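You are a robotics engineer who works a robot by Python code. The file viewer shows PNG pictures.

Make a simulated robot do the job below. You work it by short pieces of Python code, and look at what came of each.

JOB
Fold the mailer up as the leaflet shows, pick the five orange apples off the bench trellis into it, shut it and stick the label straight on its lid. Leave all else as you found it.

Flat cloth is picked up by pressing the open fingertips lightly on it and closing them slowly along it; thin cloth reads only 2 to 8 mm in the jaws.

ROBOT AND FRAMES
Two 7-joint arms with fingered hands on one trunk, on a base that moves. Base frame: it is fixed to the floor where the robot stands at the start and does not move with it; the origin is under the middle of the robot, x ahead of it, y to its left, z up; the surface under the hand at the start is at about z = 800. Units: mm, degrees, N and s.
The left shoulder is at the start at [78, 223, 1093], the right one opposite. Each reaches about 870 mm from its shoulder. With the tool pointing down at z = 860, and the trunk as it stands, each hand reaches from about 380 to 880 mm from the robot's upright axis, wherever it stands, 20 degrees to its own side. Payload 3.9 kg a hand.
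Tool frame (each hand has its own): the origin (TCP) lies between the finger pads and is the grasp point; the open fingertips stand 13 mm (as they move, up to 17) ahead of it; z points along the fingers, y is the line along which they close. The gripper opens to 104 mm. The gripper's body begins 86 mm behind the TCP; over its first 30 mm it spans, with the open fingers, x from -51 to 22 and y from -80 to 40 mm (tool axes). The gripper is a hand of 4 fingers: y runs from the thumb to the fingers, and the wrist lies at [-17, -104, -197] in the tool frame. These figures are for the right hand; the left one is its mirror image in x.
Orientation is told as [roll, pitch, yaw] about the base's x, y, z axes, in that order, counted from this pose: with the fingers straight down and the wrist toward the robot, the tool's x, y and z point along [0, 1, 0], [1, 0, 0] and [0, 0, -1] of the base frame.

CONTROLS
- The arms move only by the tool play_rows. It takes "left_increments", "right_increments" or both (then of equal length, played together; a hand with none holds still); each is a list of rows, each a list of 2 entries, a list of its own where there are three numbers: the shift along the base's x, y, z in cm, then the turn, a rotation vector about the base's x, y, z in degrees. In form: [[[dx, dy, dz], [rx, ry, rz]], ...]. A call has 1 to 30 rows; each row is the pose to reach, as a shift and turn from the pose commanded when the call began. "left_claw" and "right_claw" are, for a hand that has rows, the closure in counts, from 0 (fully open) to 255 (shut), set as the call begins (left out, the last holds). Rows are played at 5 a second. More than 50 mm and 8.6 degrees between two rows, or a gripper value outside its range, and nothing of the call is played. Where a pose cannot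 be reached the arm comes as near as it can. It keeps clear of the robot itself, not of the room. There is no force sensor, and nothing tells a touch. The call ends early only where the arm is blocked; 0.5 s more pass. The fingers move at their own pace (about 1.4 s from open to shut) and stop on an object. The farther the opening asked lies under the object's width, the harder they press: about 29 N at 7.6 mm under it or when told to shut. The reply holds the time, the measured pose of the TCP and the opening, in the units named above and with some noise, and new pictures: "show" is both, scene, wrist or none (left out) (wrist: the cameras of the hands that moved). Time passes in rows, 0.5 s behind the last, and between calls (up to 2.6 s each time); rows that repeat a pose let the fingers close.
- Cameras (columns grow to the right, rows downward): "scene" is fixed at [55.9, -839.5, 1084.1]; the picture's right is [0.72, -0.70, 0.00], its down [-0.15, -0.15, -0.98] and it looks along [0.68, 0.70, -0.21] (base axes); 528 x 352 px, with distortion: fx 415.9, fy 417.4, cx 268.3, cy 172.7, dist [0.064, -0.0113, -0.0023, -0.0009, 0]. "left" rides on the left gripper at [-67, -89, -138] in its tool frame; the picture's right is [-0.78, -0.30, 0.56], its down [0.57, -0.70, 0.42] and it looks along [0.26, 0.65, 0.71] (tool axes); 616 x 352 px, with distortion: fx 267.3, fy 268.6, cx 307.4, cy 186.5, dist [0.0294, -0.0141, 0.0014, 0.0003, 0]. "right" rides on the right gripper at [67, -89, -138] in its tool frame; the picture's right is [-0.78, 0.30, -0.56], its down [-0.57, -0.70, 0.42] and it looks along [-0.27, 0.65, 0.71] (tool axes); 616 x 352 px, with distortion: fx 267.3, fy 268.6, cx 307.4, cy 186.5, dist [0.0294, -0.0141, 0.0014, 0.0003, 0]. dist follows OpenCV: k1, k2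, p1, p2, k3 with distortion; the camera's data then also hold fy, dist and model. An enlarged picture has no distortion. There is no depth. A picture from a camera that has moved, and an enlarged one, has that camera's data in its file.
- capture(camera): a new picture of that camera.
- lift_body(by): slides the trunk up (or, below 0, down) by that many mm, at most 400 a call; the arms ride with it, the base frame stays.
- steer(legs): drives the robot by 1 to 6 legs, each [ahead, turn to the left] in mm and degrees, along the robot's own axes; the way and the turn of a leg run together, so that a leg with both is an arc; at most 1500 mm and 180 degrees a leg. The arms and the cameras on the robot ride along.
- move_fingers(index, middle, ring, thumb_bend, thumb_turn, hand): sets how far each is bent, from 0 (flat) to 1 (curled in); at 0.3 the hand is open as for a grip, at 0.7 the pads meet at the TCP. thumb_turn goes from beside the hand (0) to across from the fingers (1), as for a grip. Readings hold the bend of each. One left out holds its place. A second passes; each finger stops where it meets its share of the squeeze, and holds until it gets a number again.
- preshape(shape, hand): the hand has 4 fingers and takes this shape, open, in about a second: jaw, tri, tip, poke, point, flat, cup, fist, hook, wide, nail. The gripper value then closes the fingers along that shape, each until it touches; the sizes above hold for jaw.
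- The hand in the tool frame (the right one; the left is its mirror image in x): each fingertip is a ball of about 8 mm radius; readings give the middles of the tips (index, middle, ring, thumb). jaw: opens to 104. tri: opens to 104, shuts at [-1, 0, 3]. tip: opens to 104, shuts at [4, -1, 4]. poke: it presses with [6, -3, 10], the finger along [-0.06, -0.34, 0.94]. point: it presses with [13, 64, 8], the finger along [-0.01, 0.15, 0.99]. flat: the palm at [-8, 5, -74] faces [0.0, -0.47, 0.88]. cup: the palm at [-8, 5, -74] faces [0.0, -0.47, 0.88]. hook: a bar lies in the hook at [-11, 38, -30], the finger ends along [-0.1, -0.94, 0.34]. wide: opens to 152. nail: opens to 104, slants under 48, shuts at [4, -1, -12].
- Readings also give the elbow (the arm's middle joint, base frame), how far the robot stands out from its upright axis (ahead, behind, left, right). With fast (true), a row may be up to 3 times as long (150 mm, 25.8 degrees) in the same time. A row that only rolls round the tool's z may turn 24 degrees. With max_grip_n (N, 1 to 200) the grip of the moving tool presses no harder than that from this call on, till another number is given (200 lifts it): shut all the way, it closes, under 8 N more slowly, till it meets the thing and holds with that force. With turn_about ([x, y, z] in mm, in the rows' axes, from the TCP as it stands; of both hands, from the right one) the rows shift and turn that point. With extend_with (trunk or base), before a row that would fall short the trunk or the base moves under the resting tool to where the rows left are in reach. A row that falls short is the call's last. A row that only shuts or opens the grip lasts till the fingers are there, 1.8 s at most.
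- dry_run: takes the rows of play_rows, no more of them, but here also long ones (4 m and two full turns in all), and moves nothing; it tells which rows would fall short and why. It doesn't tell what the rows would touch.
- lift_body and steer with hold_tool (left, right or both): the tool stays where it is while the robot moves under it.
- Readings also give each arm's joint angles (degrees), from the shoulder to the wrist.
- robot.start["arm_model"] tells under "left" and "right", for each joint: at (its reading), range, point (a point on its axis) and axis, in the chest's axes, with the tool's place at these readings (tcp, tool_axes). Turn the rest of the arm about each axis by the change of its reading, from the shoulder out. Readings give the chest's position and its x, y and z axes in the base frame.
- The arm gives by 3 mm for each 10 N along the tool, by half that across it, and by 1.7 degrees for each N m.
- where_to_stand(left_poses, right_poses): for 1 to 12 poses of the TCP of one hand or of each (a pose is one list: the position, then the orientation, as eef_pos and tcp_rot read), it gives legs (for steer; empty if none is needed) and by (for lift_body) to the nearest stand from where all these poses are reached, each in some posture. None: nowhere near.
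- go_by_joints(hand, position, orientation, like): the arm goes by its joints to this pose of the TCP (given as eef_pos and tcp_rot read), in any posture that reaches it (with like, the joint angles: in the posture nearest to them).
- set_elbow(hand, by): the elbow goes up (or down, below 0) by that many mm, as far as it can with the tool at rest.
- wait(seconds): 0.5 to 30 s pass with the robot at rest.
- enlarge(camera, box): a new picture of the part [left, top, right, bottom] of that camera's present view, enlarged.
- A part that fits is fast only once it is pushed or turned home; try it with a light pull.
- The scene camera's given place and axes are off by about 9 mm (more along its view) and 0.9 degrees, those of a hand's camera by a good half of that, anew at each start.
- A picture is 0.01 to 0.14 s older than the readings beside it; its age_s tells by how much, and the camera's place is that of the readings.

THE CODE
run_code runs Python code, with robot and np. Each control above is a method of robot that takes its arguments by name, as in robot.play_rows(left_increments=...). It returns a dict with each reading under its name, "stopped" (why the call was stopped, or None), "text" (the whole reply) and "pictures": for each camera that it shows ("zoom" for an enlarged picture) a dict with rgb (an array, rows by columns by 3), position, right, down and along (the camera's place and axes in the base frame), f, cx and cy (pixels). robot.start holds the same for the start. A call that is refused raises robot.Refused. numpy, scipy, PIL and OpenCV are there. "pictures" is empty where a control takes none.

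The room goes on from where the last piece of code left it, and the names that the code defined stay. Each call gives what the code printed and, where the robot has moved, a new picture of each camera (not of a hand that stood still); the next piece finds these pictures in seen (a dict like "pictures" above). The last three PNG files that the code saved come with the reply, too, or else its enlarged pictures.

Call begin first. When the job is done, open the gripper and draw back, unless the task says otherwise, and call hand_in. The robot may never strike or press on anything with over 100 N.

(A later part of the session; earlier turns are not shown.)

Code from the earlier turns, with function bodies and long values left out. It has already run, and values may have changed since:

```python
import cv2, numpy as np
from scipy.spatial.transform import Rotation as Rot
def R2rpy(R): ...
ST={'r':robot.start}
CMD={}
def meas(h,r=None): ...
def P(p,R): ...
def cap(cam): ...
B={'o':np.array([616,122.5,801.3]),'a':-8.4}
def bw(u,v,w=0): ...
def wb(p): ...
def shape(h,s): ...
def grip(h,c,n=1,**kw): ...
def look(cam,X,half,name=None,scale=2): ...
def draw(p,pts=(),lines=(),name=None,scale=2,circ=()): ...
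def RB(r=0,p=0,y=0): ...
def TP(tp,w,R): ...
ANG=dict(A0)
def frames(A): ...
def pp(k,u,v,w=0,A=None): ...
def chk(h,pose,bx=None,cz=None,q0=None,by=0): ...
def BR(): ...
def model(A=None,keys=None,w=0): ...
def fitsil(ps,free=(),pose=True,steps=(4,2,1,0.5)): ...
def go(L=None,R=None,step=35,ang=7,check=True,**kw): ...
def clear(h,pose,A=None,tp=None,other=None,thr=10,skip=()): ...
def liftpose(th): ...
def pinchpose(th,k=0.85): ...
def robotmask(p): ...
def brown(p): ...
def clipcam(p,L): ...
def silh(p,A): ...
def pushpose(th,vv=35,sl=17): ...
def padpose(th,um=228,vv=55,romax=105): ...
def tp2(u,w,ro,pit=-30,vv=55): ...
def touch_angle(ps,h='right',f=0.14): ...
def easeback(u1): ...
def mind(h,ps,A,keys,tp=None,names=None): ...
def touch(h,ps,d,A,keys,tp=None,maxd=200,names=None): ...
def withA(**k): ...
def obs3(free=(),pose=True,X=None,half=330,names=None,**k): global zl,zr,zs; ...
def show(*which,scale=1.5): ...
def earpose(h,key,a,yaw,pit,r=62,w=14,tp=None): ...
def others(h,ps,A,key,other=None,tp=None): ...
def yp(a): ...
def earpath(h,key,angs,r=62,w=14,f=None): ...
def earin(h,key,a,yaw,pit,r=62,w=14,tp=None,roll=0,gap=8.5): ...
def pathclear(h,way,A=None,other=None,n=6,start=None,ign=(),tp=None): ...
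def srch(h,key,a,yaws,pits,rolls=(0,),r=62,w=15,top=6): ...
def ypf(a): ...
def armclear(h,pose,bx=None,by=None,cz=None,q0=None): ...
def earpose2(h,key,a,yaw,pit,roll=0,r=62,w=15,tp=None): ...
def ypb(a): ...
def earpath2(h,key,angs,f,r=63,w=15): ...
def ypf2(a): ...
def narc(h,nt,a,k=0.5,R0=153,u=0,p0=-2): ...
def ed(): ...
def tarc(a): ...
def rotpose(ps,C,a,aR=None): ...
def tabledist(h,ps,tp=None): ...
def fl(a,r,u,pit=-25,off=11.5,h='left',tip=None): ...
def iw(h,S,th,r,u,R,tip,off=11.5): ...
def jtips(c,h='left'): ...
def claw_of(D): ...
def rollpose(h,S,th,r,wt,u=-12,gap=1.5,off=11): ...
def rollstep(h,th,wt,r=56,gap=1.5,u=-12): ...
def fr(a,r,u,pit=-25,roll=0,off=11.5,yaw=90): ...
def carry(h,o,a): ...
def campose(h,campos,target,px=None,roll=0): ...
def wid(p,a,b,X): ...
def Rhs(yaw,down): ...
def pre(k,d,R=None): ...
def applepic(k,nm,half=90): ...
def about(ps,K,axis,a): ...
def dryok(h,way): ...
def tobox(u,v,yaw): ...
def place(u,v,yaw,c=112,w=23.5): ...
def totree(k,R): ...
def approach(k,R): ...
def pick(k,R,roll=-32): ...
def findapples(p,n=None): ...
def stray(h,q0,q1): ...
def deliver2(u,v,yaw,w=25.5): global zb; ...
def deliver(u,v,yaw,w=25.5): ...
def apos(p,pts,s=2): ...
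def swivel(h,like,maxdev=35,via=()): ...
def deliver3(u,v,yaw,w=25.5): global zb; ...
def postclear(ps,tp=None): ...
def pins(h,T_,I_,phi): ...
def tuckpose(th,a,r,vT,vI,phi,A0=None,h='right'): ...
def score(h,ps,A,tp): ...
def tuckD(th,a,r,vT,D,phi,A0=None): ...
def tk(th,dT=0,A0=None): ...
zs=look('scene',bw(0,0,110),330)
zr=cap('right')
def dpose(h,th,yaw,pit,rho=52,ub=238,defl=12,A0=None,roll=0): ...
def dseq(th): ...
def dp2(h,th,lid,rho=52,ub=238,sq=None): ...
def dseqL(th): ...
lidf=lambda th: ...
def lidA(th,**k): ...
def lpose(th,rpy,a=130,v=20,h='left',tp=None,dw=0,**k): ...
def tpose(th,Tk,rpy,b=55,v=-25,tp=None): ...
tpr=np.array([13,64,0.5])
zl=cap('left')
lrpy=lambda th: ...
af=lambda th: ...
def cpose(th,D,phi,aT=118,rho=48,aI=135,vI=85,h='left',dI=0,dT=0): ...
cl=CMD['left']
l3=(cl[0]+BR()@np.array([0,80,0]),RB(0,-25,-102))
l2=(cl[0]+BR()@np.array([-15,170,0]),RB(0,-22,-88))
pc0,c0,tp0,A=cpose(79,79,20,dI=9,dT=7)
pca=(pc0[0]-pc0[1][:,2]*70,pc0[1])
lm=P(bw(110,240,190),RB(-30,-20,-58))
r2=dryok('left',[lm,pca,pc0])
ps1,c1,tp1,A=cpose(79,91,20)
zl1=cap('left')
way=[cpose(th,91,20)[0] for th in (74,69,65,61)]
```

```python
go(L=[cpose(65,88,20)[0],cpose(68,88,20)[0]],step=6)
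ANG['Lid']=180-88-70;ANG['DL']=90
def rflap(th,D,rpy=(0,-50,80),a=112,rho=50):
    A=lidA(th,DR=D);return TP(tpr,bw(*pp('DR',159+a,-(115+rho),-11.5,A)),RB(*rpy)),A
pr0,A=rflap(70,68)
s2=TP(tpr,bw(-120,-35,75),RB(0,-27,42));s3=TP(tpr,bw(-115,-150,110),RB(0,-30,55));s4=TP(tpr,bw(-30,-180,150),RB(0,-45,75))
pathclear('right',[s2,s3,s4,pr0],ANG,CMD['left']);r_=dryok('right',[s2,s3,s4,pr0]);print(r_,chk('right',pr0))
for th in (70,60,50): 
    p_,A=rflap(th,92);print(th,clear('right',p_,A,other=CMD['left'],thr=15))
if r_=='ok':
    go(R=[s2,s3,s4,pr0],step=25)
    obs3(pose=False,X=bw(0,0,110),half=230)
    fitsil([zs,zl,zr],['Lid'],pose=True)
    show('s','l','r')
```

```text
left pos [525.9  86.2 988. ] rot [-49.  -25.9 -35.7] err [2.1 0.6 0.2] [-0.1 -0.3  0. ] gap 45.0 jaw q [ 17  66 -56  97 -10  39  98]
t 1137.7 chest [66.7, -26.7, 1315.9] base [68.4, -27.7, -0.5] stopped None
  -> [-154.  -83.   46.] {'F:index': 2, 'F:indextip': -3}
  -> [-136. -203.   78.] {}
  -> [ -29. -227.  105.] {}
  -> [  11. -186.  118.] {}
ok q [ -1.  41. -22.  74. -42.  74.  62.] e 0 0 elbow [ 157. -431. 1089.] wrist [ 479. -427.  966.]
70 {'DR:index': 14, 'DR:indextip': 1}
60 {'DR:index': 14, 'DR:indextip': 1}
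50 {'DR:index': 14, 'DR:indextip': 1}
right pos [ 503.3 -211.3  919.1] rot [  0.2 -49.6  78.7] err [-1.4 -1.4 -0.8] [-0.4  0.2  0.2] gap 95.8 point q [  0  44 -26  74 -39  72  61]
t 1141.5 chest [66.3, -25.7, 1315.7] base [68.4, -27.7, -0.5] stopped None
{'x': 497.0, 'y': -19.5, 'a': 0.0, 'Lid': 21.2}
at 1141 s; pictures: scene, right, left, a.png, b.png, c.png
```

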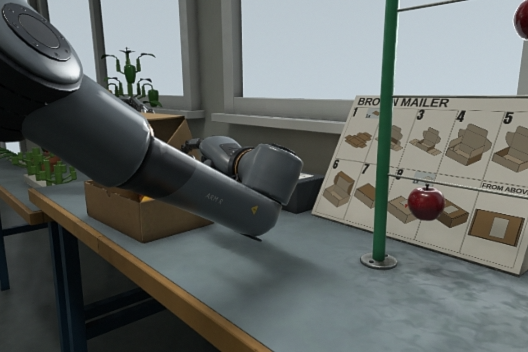

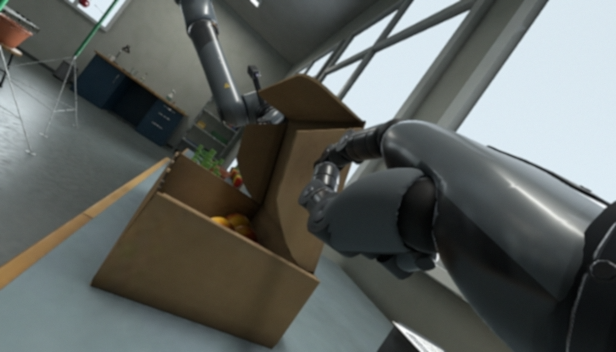

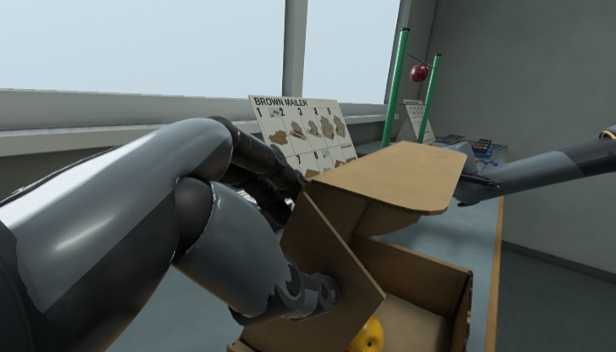

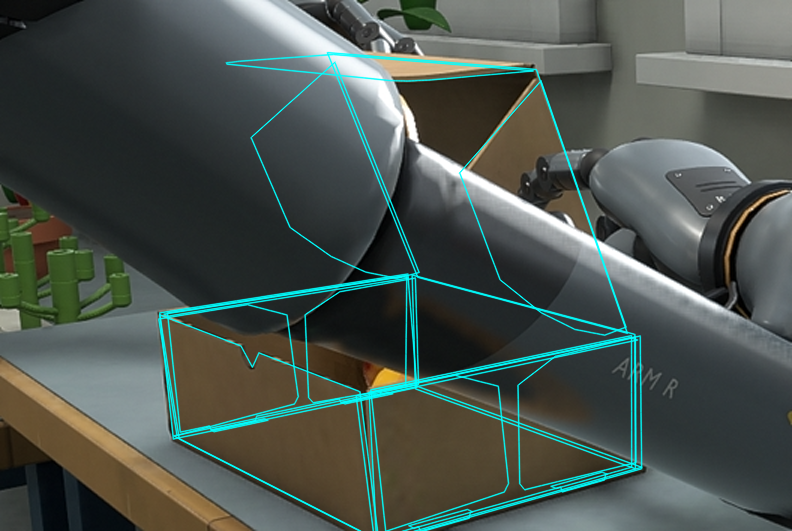

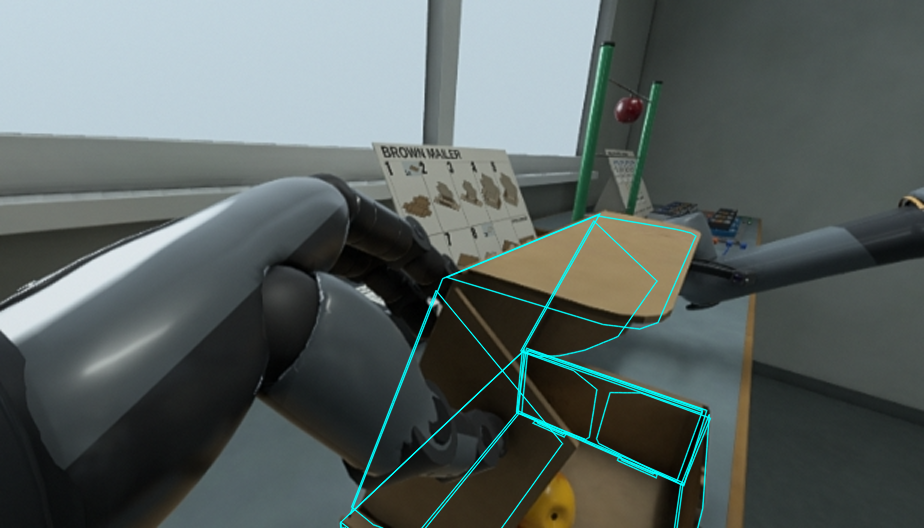

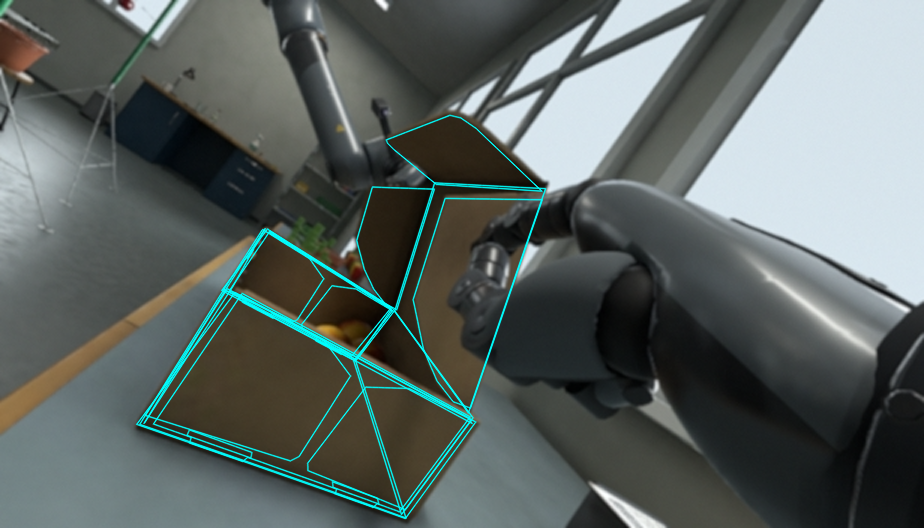

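```python
B['o'][:2]=[497,-22];B['a']=-0.7
go(R=[rflap(70,80,(0,-47,80))[0],rflap(70,93,(0,-45,80))[0]],step=5)
zr1=cap('right');draw(zr1,lines=model(lidA(70,DR=92)),name='c.png',scale=1.5)
ths=(65,61,57)
go(L=[cpose(th-1,88,20)[0] for th in ths],R=[rflap(th+1,93,(0,-43,80))[0] for th in ths],step=6)
ANG['Lid']=180-88-59;ANG['DR']=91
obs3(pose=False,X=bw(0,0,110),half=230)
show('l','r')
```

```text
right pos [ 498.2 -193.6  920.6] rot [  0.1 -44.8  79.1] err [ 0.4 -2.  -0.4] [-0.2  0.1 -0.1] gap 95.8 point q [ -1  46 -27  81 -42  66  64]
t 1143.0 chest [66.5, -25.7, 1315.7] base [68.4, -27.7, -0.6] stopped None
left pos [502.3  87.7 973.2] rot [-40.8 -35.5 -39.2] err [2.2 0.1 0.4] [-0.1 -0.2  0.1] gap 45.1 jaw q [  6  64 -49 101 -10  39  82]
right pos [ 480.7 -194.7  904. ] rot [  0.1 -42.7  79.4] err [-0.4 -1.8  1.1] [-0.3  0.1  0.2] gap 95.8 point q [ -3  46 -27  82 -44  65  63]
t 1144.5 chest [66.4, -25.7, 1315.7] base [68.4, -27.7, -0.5] stopped None
at 1145 s; pictures: scene, right, left, c.png, a.png, b.png
```

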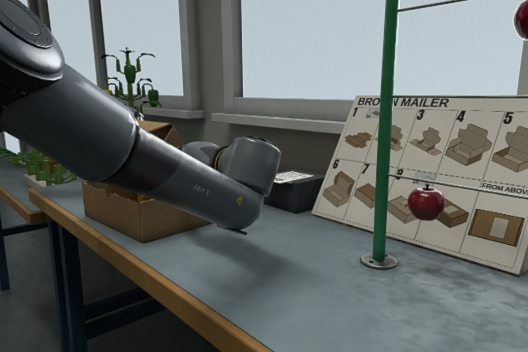

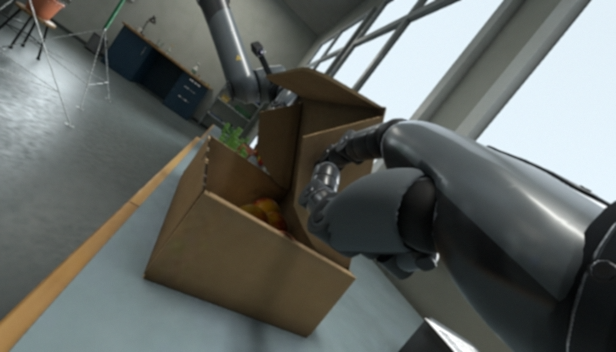

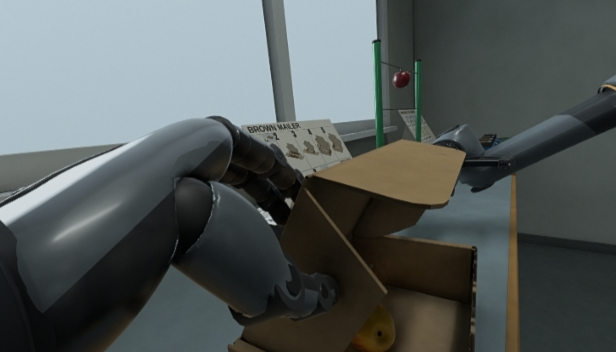

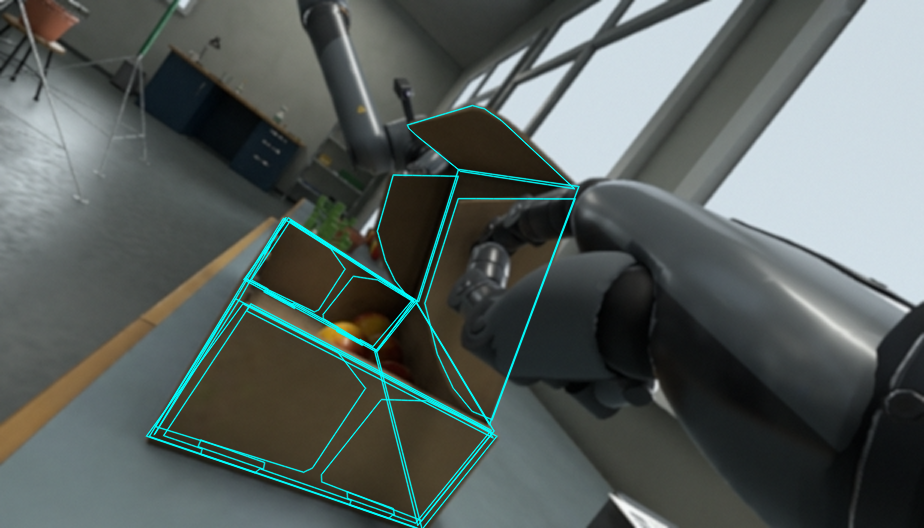

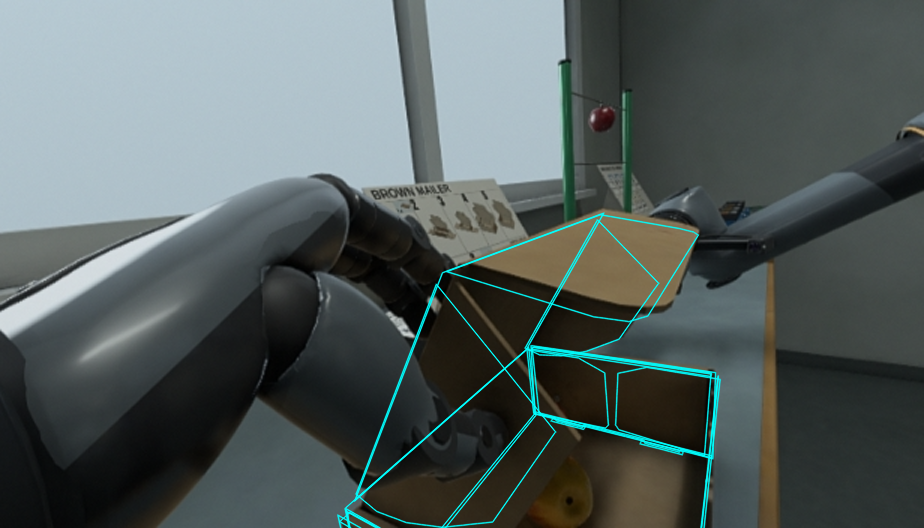

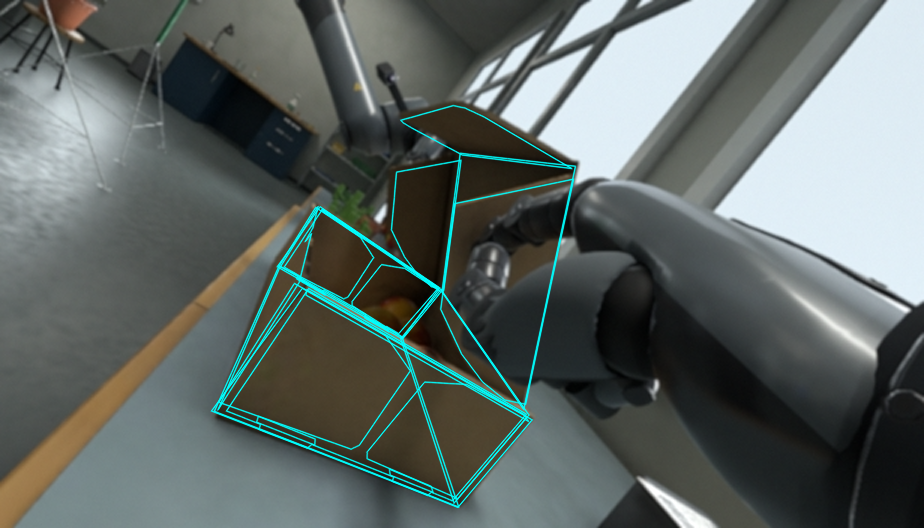

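```python
ths=(53,49,46)
print(clear('left',cpose(45,88,20)[0],lidA(47,DL=90),thr=12),clear('right',rflap(48,92,(0,-36,80))[0],lidA(48,DR=92),thr=12))
go(L=[cpose(th-1,87,20)[0] for th in ths],R=[rflap(th+2,92,(0,p_,80))[0] for th,p_ in zip(ths,(-40,-38,-36))],step=6)
ANG['Lid']=180-88-48
obs3(pose=False,X=bw(0,0,110),half=230)
fitsil([zs,zl,zr],['Lid','Bk','Tk'],pose=True)
show('l','r','s')
```

```text
{'Lid:index': 8, 'Lid:indextip': -8, 'Lid:middletip': -1, 'Lid:ringtip': 2, 'DL:middletip': 12, 'DL:ringtip': 5, 'DL:thumbtip': -1} {'DR:index': 10, 'DR:indextip': 2}
left pos [484.9  86.8 955.8] rot [-30.6 -43.  -45.9] err [ 1.2 -1.4  0.3] [ 0.2 -0.   0.3] gap 45.2 jaw q [ -1  60 -45 100 -12  41  68]
right pos [ 471.5 -198.8  890.3] rot [  0.  -36.   79.4] err [ 1.5 -0.3 -0. ] [-0.   0.   0.1] gap 0.1 point q [ -4  50 -29  85 -48  60  66]
t 1146.2 chest [66.3, -25.8, 1315.7] base [68.4, -27.7, -0.5] stopped None
{'x': 494.5, 'y': -18.0, 'a': 1.2, 'Lid': 44.0, 'Bk': 88.0, 'Tk': 69.8}
at 1146 s; pictures: scene, right, left, a.png, b.png, c.png
```

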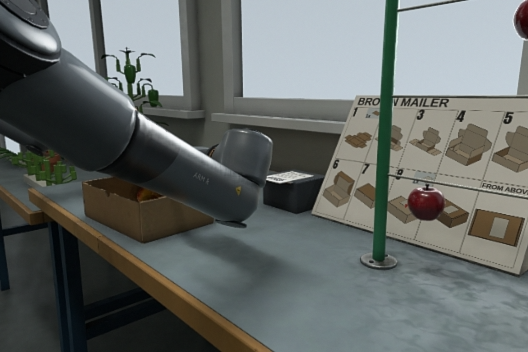

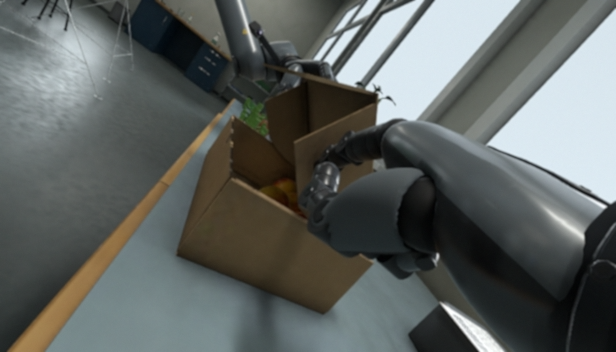

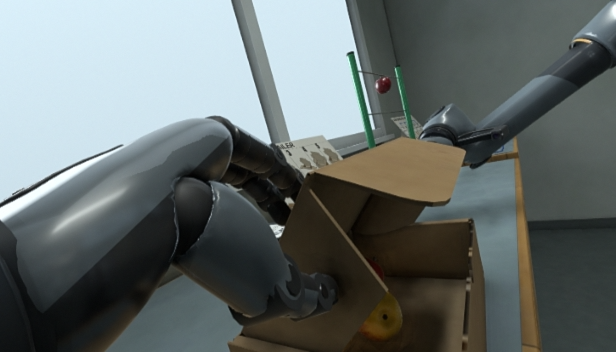

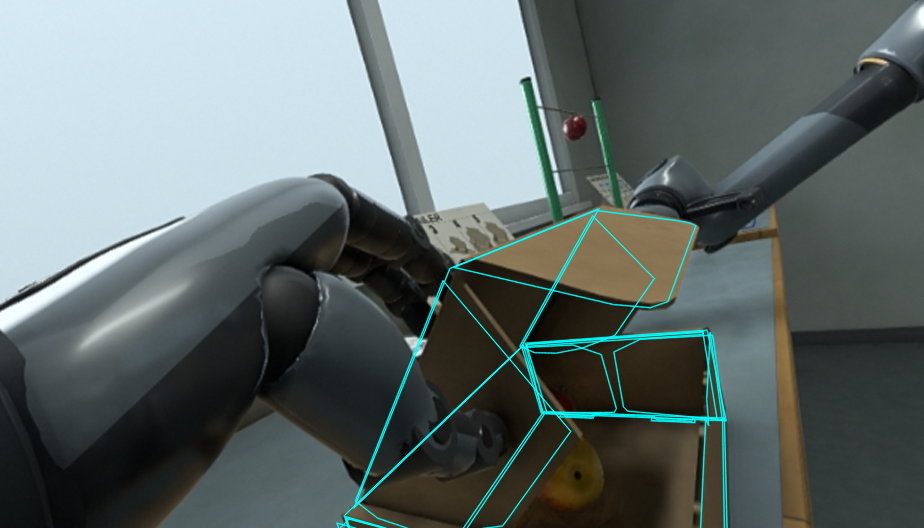

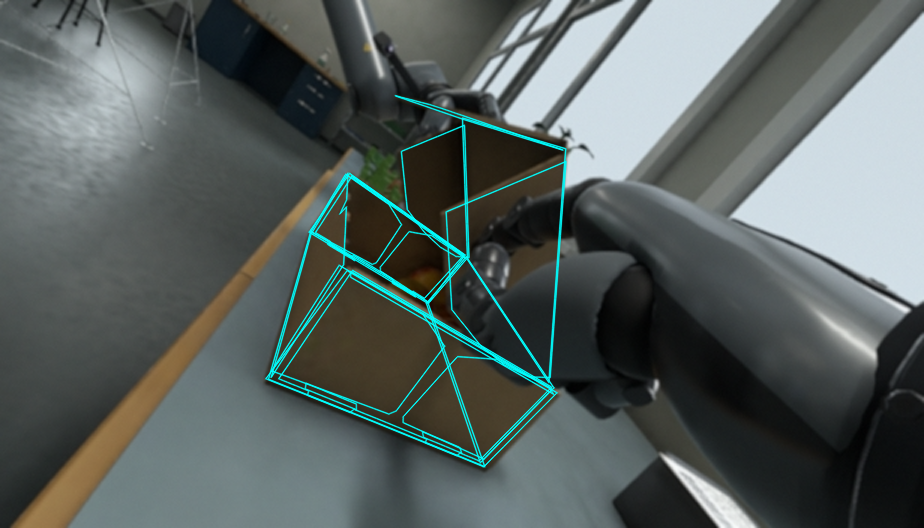

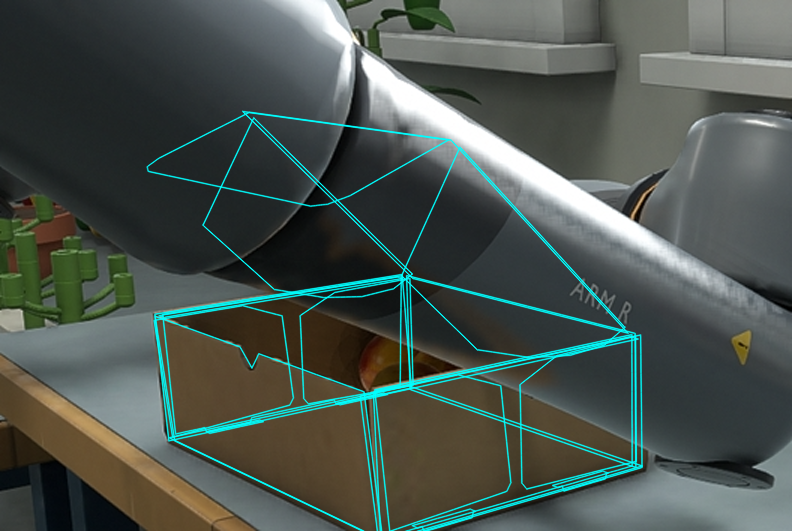

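```python
B['o'][:2]=[495,-19.5];B['a']=1.0;ANG['Tk']=70;ANG['DR']=87;ANG['DL']=88
cr=CMD['right'];r1=(cr[0]+BR()@np.array([0,-35,10]),cr[1])
go(R=[r1],step=15)
tpl=np.array(ST['r']['left_fingertips']);print(tpl)
def lp2(th,psi,a=135,v=85,phi=20,dI=0):
    ps_,c,tp,A=cpose(th,87,phi)
    d=BR()@np.array([-np.cos(np.radians(th)),0,np.sin(np.radians(th))])
    R_=Rot.from_rotvec(d*np.radians(psi)).as_matrix()@ps_[1]
    return TP(tpl[0],bw(*pp('Lid',159+a,v,-11.5-dI,A)),R_),A
Icur=wb(meas('left')[0]+meas('left')[1]@tpl[0]);print('index now',Icur.round(1),pp('Lid',159+135,85,-11.5,lidA(48)).round(1))
for th,psi,v in ((48,0,85),(46,15,80),(44,30,72),(40,45,65),(35,45,62),(25,45,60),(10,45,60),(0,45,60)):
  for sg in (1,-1):
    ps_,A=lp2(th,sg*psi,v=v)
    thumb=wb(ps_[0]+ps_[1]@tpl[3])
    if psi==0 or thumb[1]>v+45: print(th,sg*psi,thumb.round(),clear('left',ps_,A,thr=10),chk('left',ps_))
```

```text
right pos [ 472.4 -235.1  900.6] rot [  0.  -36.   79.4] err [ 1.8 -1.6  0.3] [-0.   0.   0.1] gap 0.1 point q [ -6  52 -25  84 -46  65  66]
t 1147.4 chest [66.4, -25.7, 1315.4] base [68.4, -27.7, -0.5] stopped None
[[ -9.9  31.6   4.9]
 [ 11.1  29.9   4.3]
 [ 32.1  23.3  -0.4]
 [  0.3 -33.1   3.1]]
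index now [ -0.8  82.6 176. ] [  0.8  85.  183.5]
48 0 [-26. 124. 138.] {'Lid:indextip': 0, 'Lid:middletip': 6, 'Lid:ringtip': 9, 'DL:thumbtip': -4} q [ -1.  62. -44. 103. -11.  39.  71.] e 0 0 elbow [ 155.  442. 1160.] wrist [ 435.  301. 1011.]
48 0 [-26. 124. 138.] {'Lid:indextip': 0, 'Lid:middletip': 6, 'Lid:ringtip': 9, 'DL:thumbtip': -4} q [ -1.  62. -44. 103. -11.  39.  71.] e 0 0 elbow [ 155.  442. 1160.] wrist [ 435.  301. 1011.]
46 -15 [-20. 130. 142.] {'Lid:indextip': 0, 'Lid:middletip': 8, 'DL:thumbtip': 4} q [ 11.  68. -52. 101. -21.  41.  80.] e 0 0 elbow [ 202.  452. 1191.] wrist [ 475.  295. 1049.]
44 -30 [-12. 131. 149.] {'Lid:indextip': 0, 'Lid:middletip': 10, 'DL:thumbtip': 5} q [ 24.  69. -59.  99. -35.  45.  91.] e 0 0 elbow [ 245.  449. 1213.] wrist [ 511.  270. 1089.]
40 -45 [ -7. 128. 154.] {'Lid:indextip': 0, 'Lid:thumbtip': 5, 'DL:thumbtip': 3} q [ 35.  68. -63.  98. -50.  50. 101.] e 0 0 elbow [ 279.  439. 1228.] wrist [ 531.  230. 1124.]
35 -45 [-13. 125. 146.] {'Lid:indextip': 0, 'Lid:thumbtip': 2, 'DL:thumbtip': 0} q [ 32.  69. -63. 102. -52.  45.  98.] e 0 0 elbow [ 268.  445. 1228.] wrist [ 510.  227. 1119.]
25 -45 [-24. 123. 128.] {'Lid:indextip': 0, 'Lid:thumbtip': 0, 'DL:thumbtip': -2} q [ 26.  72. -62. 108. -55.  34.  89.] e 0 0 elbow [ 245.  454. 1227.] wrist [ 469.  224. 1105.]
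10 -45 [-33. 123.  99.] {'Lid:indextip': 0, 'Lid:thumbtip': 0, 'DL:thumbtip': -2} q [ 17.  72. -62. 113. -54.  19.  69.] e 0 0 elbow [ 212.  460. 1215.] wrist [ 414.  223. 1069.]
0 -45 [-35. 123.  78.] {'Lid:indextip': 0, 'Lid:thumbtip': 0, 'EFL:thumbtip': -5, 'DL:thumbtip': -2, 'SL:thumb': 7, 'SL:thumbtip': -4, 'TL:thumb': 6, 'TL:thumbtip': -8, 'IL:thumbtip': -7} q [  5.  68. -57. 112. -51.  14.  50.] e 0 0 elbow [ 177.  454. 1186.] wrist [ 383.  223. 1039.]
at 1147 s; pictures: scene, right
```

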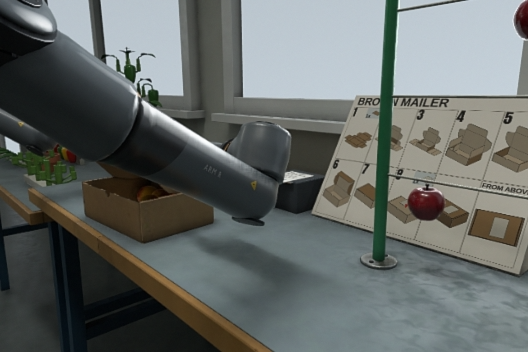

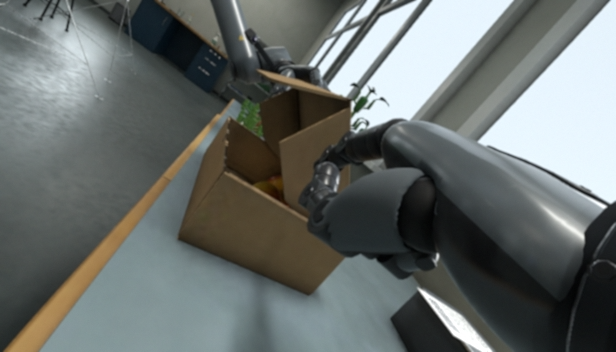

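```python
seq=[(45.5,-12,83),(44,-25,82),(42,-38,80),(40,-50,78),(37,-58,75)]
way=[lp2(th,ps,v=v,dI=-2)[0] for th,ps,v in seq]
for (th,ps,v),w_ in zip(seq,way): print(th,clear('left',w_,lidA(th),thr=10),chk('left',w_)[:45])
print(dryok('left',way))
go(L=way,step=8)
ANG['Lid']=180-88-37
Lp=CMD['left']
for rp in ((0,-30,35),(0,-35,35),(0,-25,45),(0,-35,25)):
    for th,Tk,b in ((37,60,55),(35,70,55),(33,104,55),(26,102,48)):
        ps_,A=tpose(th,Tk,rp,b,v=-5)
        if Tk==60: A['Tk']=70
        print(rp,th,Tk,wb(ps_[0]).round(),clear('right',ps_,A,other=Lp,thr=14),chk('right',ps_)[:52])
```

```text
45.5 {'Lid:indextip': -2, 'Lid:middletip': 6, 'DL:thumbtip': 5} q [  8.  67. -50. 101. -19.  41.  76.] e 0 0 
44 {'Lid:indextip': -2, 'Lid:middletip': 7} q [ 19.  70. -56. 100. -29.  44.  85.] e 0 0 
42 {'Lid:indextip': -2, 'Lid:middletip': 8} q [ 29.  70. -61.  98. -42.  49.  94.] e 0 0 
40 {'Lid:indextip': -2, 'Lid:middletip': 9} q [ 37.  68. -63.  97. -54.  54. 103.] e 0 0 
37 {'Lid:indextip': -2, 'Lid:middletip': 9} q [ 41.  66. -64.  98. -63.  57. 108.] e 0 0 
ok
left pos [488.8  86.6 968.2] rot [ -8.   -4.6 -94.1] err [1.6 0.5 1.7] [-0.   0.   0.2] gap 53.7 jaw q [ 48  69 -74  99 -56  52 105]
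t 1149.6 chest [66.3, -26.1, 1315.4] base [68.4, -27.7, -0.6] stopped None
(0, -30, 35) 37 60 [-136.  -48.  128.] {'Tk:indextip': 10} q [-40.  40. -43. 128. -60.  -9.  63.] e 0 0 elbow [
(0, -30, 35) 35 70 [-135.  -48.  113.] {'Tk:indextip': 1} q [-42.  37. -41. 124. -63.  -5.  64.] e 0 0 elbow [
(0, -30, 35) 33 104 [-115.  -48.   83.] {'Tk:index': 12, 'Tk:indextip': 1} q [-38.  32. -39. 117. -64.  -2.  64.] e 0 0 elbow [
(0, -30, 35) 26 102 [-119.  -48.   70.] {'Tk:index': 11, 'Tk:indextip': 1} q [-40.  28. -37. 114. -66.   3.  63.] e 0 0 elbow [
(0, -35, 35) 37 60 [-134.  -46.  124.] {'Tk:indextip': 10} q [-50.  25. -34. 123. -67.   8.  58.] e 0 0 elbow [
(0, -35, 35) 35 70 [-133.  -46.  108.] {'Tk:indextip': 1, 'Tk:ring': 10} q [-50.  22. -33. 120. -66.  11.  55.] e 0 0 elbow [
(0, -35, 35) 33 104 [-113.  -46.   78.] {'Tk:index': 13, 'Tk:indextip': 1} q [-45.  18. -32. 112. -64.  13.  53.] e 0 0 elbow [
(0, -35, 35) 26 102 [-116.  -46.   66.] {'Tk:index': 12, 'Tk:indextip': 1} q [-46.  16. -31. 110. -62.  15.  50.] e 0 0 elbow [
(0, -25, 45) 37 60 [-130.  -55.  133.] {'Tk:indextip': 10} q [-20.  61. -54. 133. -43. -17.  63.] e 0 0 elbow [
(0, -25, 45) 35 70 [-129.  -55.  118.] {'Tk:indextip': 1, 'Tk:ring': 11} q [-21.  58. -53. 129. -45. -14.  64.] e 0 0 elbow [
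(0, -25, 45) 33 104 [-109.  -55.   88.] {'Tk:index': 10, 'Tk:indextip': 1, 'Tk:ring': 10} q [-18.  54. -53. 122. -47. -11.  67.] e 0 0 elbow [
(0, -25, 45) 26 102 [-112.  -55.   75.] {'Tk:index': 8, 'Tk:indextip': 0, 'Tk:ring': 9} q [-20.  52. -51. 119. -50.  -9.  68.] e 0 0 elbow [
(0, -35, 25) 37 60 [-140.  -39.  124.] {'Tk:indextip': 10} q [-37.  42. -46. 122. -99. -22. 107.] e 0 0 elbow [
(0, -35, 25) 35 70 [-140.  -39.  108.] {'Tk:indextip': 1} q [ -34.   43.  -48.  119. -101.  -24.  111.] e 0 0 
(0, -35, 25) 33 104 [-119.  -39.   78.] {'Tk:index': 14, 'Tk:indextip': 1} q [-56.   2. -32. 112. -63.  14.  40.] e 0 0 elbow [
(0, -35, 25) 26 102 [-123.  -39.   66.] {'Tk:index': 13, 'Tk:indextip': 1} q [-57.   1. -31. 110. -61.  17.  37.] e 0 0 elbow [
at 1150 s; pictures: scene, left
```

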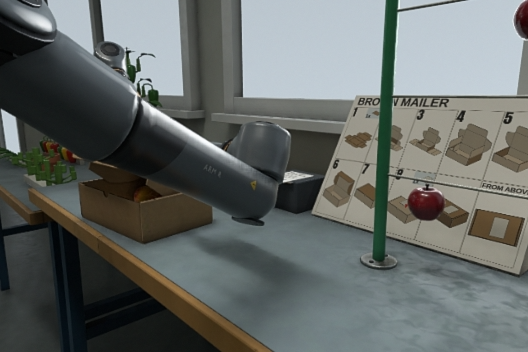

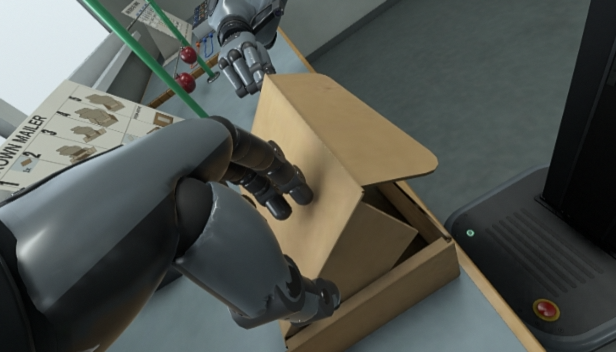

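```python
obs3(pose=False,X=bw(0,0,110),half=230)
fitsil([zs,zl,zr],['Lid','Tk'],pose=True)
TH=180-ANG['Bk']-ANG['Lid'];print(TH)
rp=(0,-30,35)
pt0=tpose(TH,ANG['Tk']-14,rp,55,v=0)[0]
r2=TP(tpr,bw(-90,-190,150),RB(0,-30,60));r3=TP(tpr,bw(-125,-110,160),RB(0,-28,45))
pathclear('right',[r2,r3,pt0],ANG,CMD['left']);r_=dryok('right',[r2,r3,pt0]);print(r_)
if r_=='ok':
    go(R=[r2,r3,pt0],step=25)
    obs3(pose=False,X=bw(0,0,110),half=200)
    fitsil([zs,zl,zr],['Lid','Tk','Bk'],pose=True)
    show('s','l','r')
```

```text
{'x': 489.0, 'y': -21.5, 'a': 3.4, 'Lid': 52.0, 'Tk': 71.5}
40.0
  -> [-107. -245.  118.] {}
  -> [-156. -159.  130.] {}
  -> [-132.  -43.  140.] {}
ok
right pos [358.7 -73.4 943.2] rot [ -0.1 -29.5  38.8] err [-1.4 -1.6  1.6] [-0.4  0.3  0.4] gap 0.1 point q [-33  51 -46 130 -65 -13  77]
t 1152.7 chest [66.6, -25.4, 1316.2] base [68.4, -27.7, -0.5] stopped None
{'x': 486.0, 'y': -23.0, 'a': 3.0, 'Lid': 51.2, 'Tk': 72.2, 'Bk': 88.0}
at 1153 s; pictures: scene, right, a.png, b.png, c.png
```

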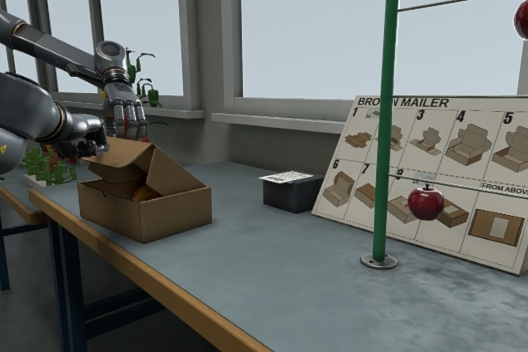

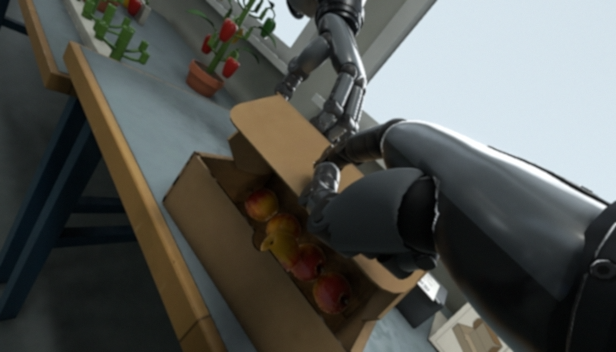

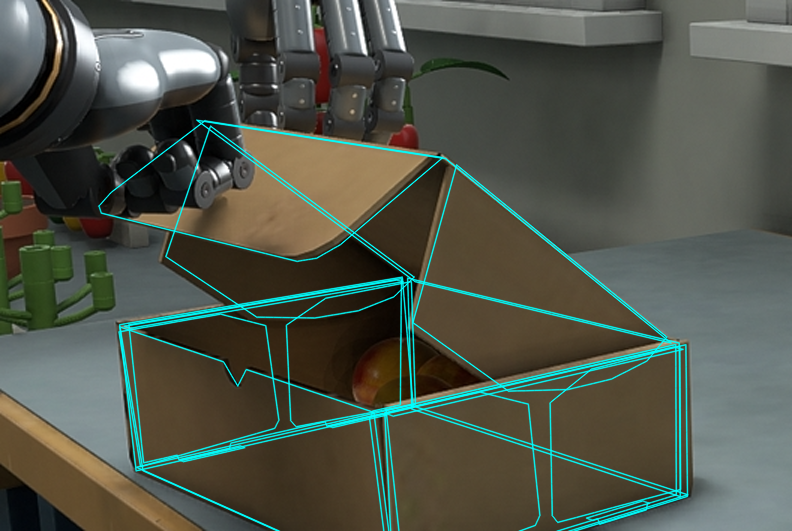

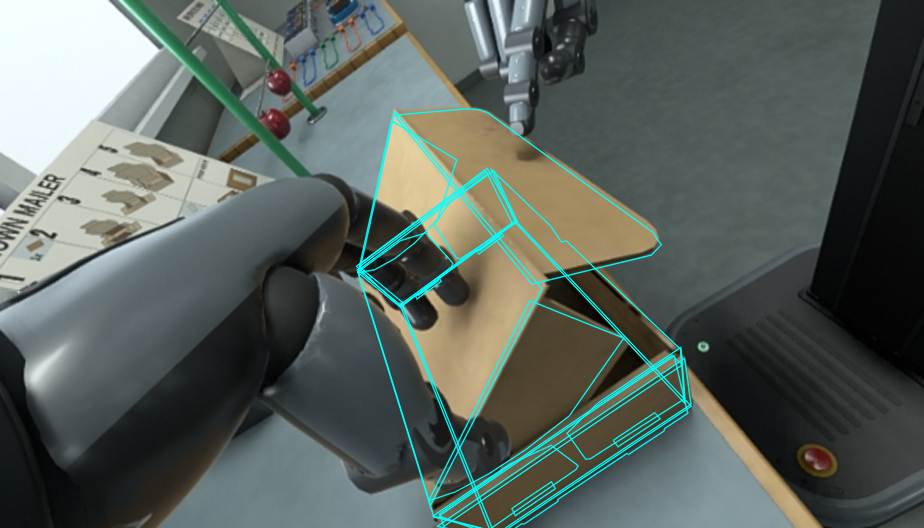

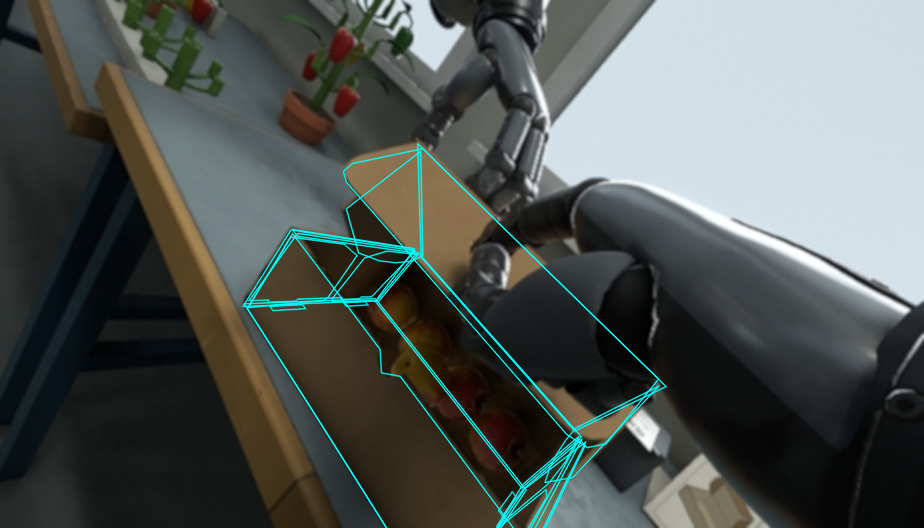

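```python
B['o'][:2]=[487,-22];B['a']=3.1
Lw=[lp2(th,-58,v=70,dI=-5)[0] for th in (39,36,33.5,33,33,33)]
Rw=[tpose(th,Tk,rp,55,v=0)[0] for th,Tk in ((39,66),(36,72),(34,80),(33,88),(33,96),(33,103))]
go(L=Lw,R=Rw,step=6)
ANG['Lid']=180-88-33;ANG['Tk']=100
obs3(pose=False,X=bw(0,0,100),half=200)
fitsil([zs,zl,zr],['Lid','Tk','Bk'],pose=True)
show('s','l','r')
```

```text
left pos [468.3  78.8 958.2] rot [ -4.2  -4.1 -92.7] err [0.2 1.  0.6] [ 0.1  0.2 -0.3] gap 54.3 jaw q [ 46  72 -75 106 -61  45 107]
right pos [372.7 -71.8 886.7] rot [ -0.2 -30.   38.5] err [-0.8 -1.   2. ] [-0.1 -0.1  0.3] gap 96.0 point q [-39  34 -36 117 -75   3  77]
t 1156.2 chest [65.8, -25.6, 1315.7] base [68.4, -27.7, -0.5] stopped None
{'x': 493.5, 'y': -20.5, 'a': 5.4, 'Lid': 61.2, 'Tk': 95.5, 'Bk': 88.0}
at 1156 s; pictures: scene, right, left, a.png, b.png, c.png
```

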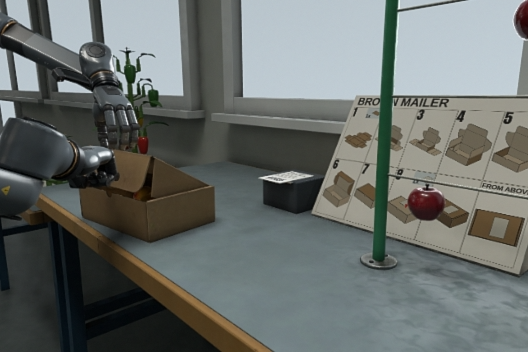

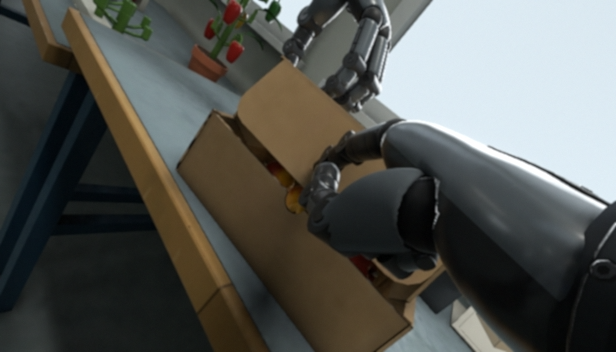

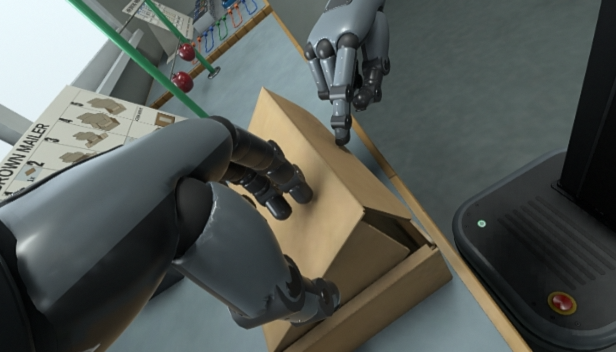

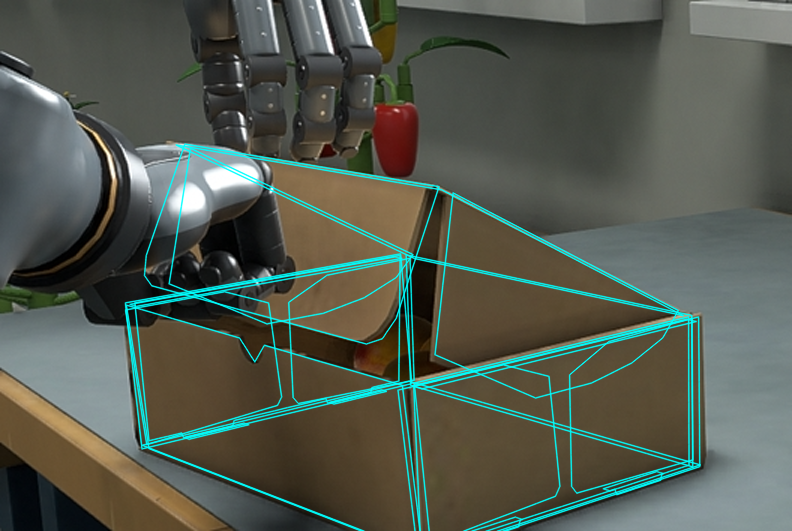

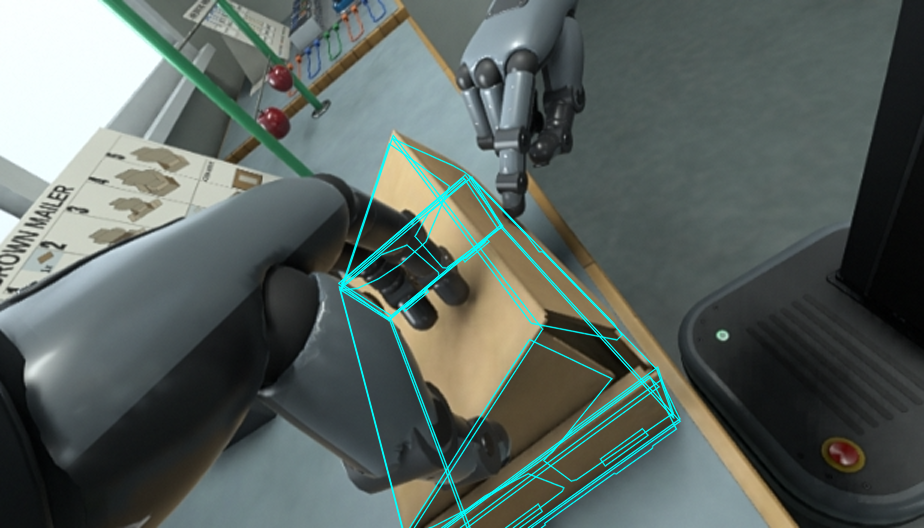

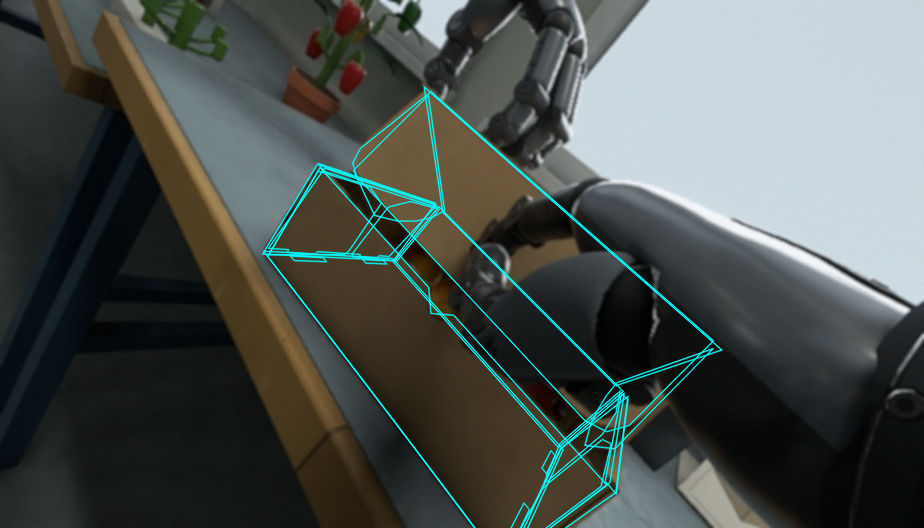

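```python
def inpanel(h,k,i=0):
    p,R=meas(h);X=wb(p+R@np.array(ST['r'][h+'_fingertips'][i]));M=frames(ANG)[k];return X.round(1),((X-M[:3,3])@M[:3,:3]).round(1)
print(inpanel('right','Tk'),inpanel('left','Lid'),ST['r']['right_fingertips'][0],ST['r']['left_fingertips'])
print(pp('Tk',392,0,-3).round(1),pp('F',-159,30,0).round(1),pp('F',-159,30,-3).round(1),ANG)
z1=look('left',bw(-82,105,85),60,'a.png',2)
z2=look('scene',bw(-80,-100,85),60,'b.png',2)
draw(z2,lines=model(),name='c.png',scale=2)
```

```text
(array([-87.3,   0.7, 115.5]), array([370.9,   0.7, -14.6])) (array([-31.2,  67.6, 155.5]), array([298.2,  67.6, -10.7])) [13.3, 61.7, 0.6] [[-10.2, 35.3, 4.5], [11.0, 36.1, 4.4], [32.4, 34.7, -0.4], [-0.3, -35.9, 3.2]]
[-85.8   0.   91.5] [-84.1  30.   76.5] [-87.1  30.   76.3] {'F': 86.64047421016437, 'Bk': 88.0, 'Lid': 61.25, 'Tk': 95.5, 'DL': 88, 'DR': 87, 'EFL': 90, 'EFR': 89, 'EBL': 90, 'EBR': 89, 'SL': 88, 'SR': 88, 'TL': 92, 'TR': 91, 'IL': 94, 'IR': 91}
at 1156 s; pictures: a.png, b.png, c.png
```

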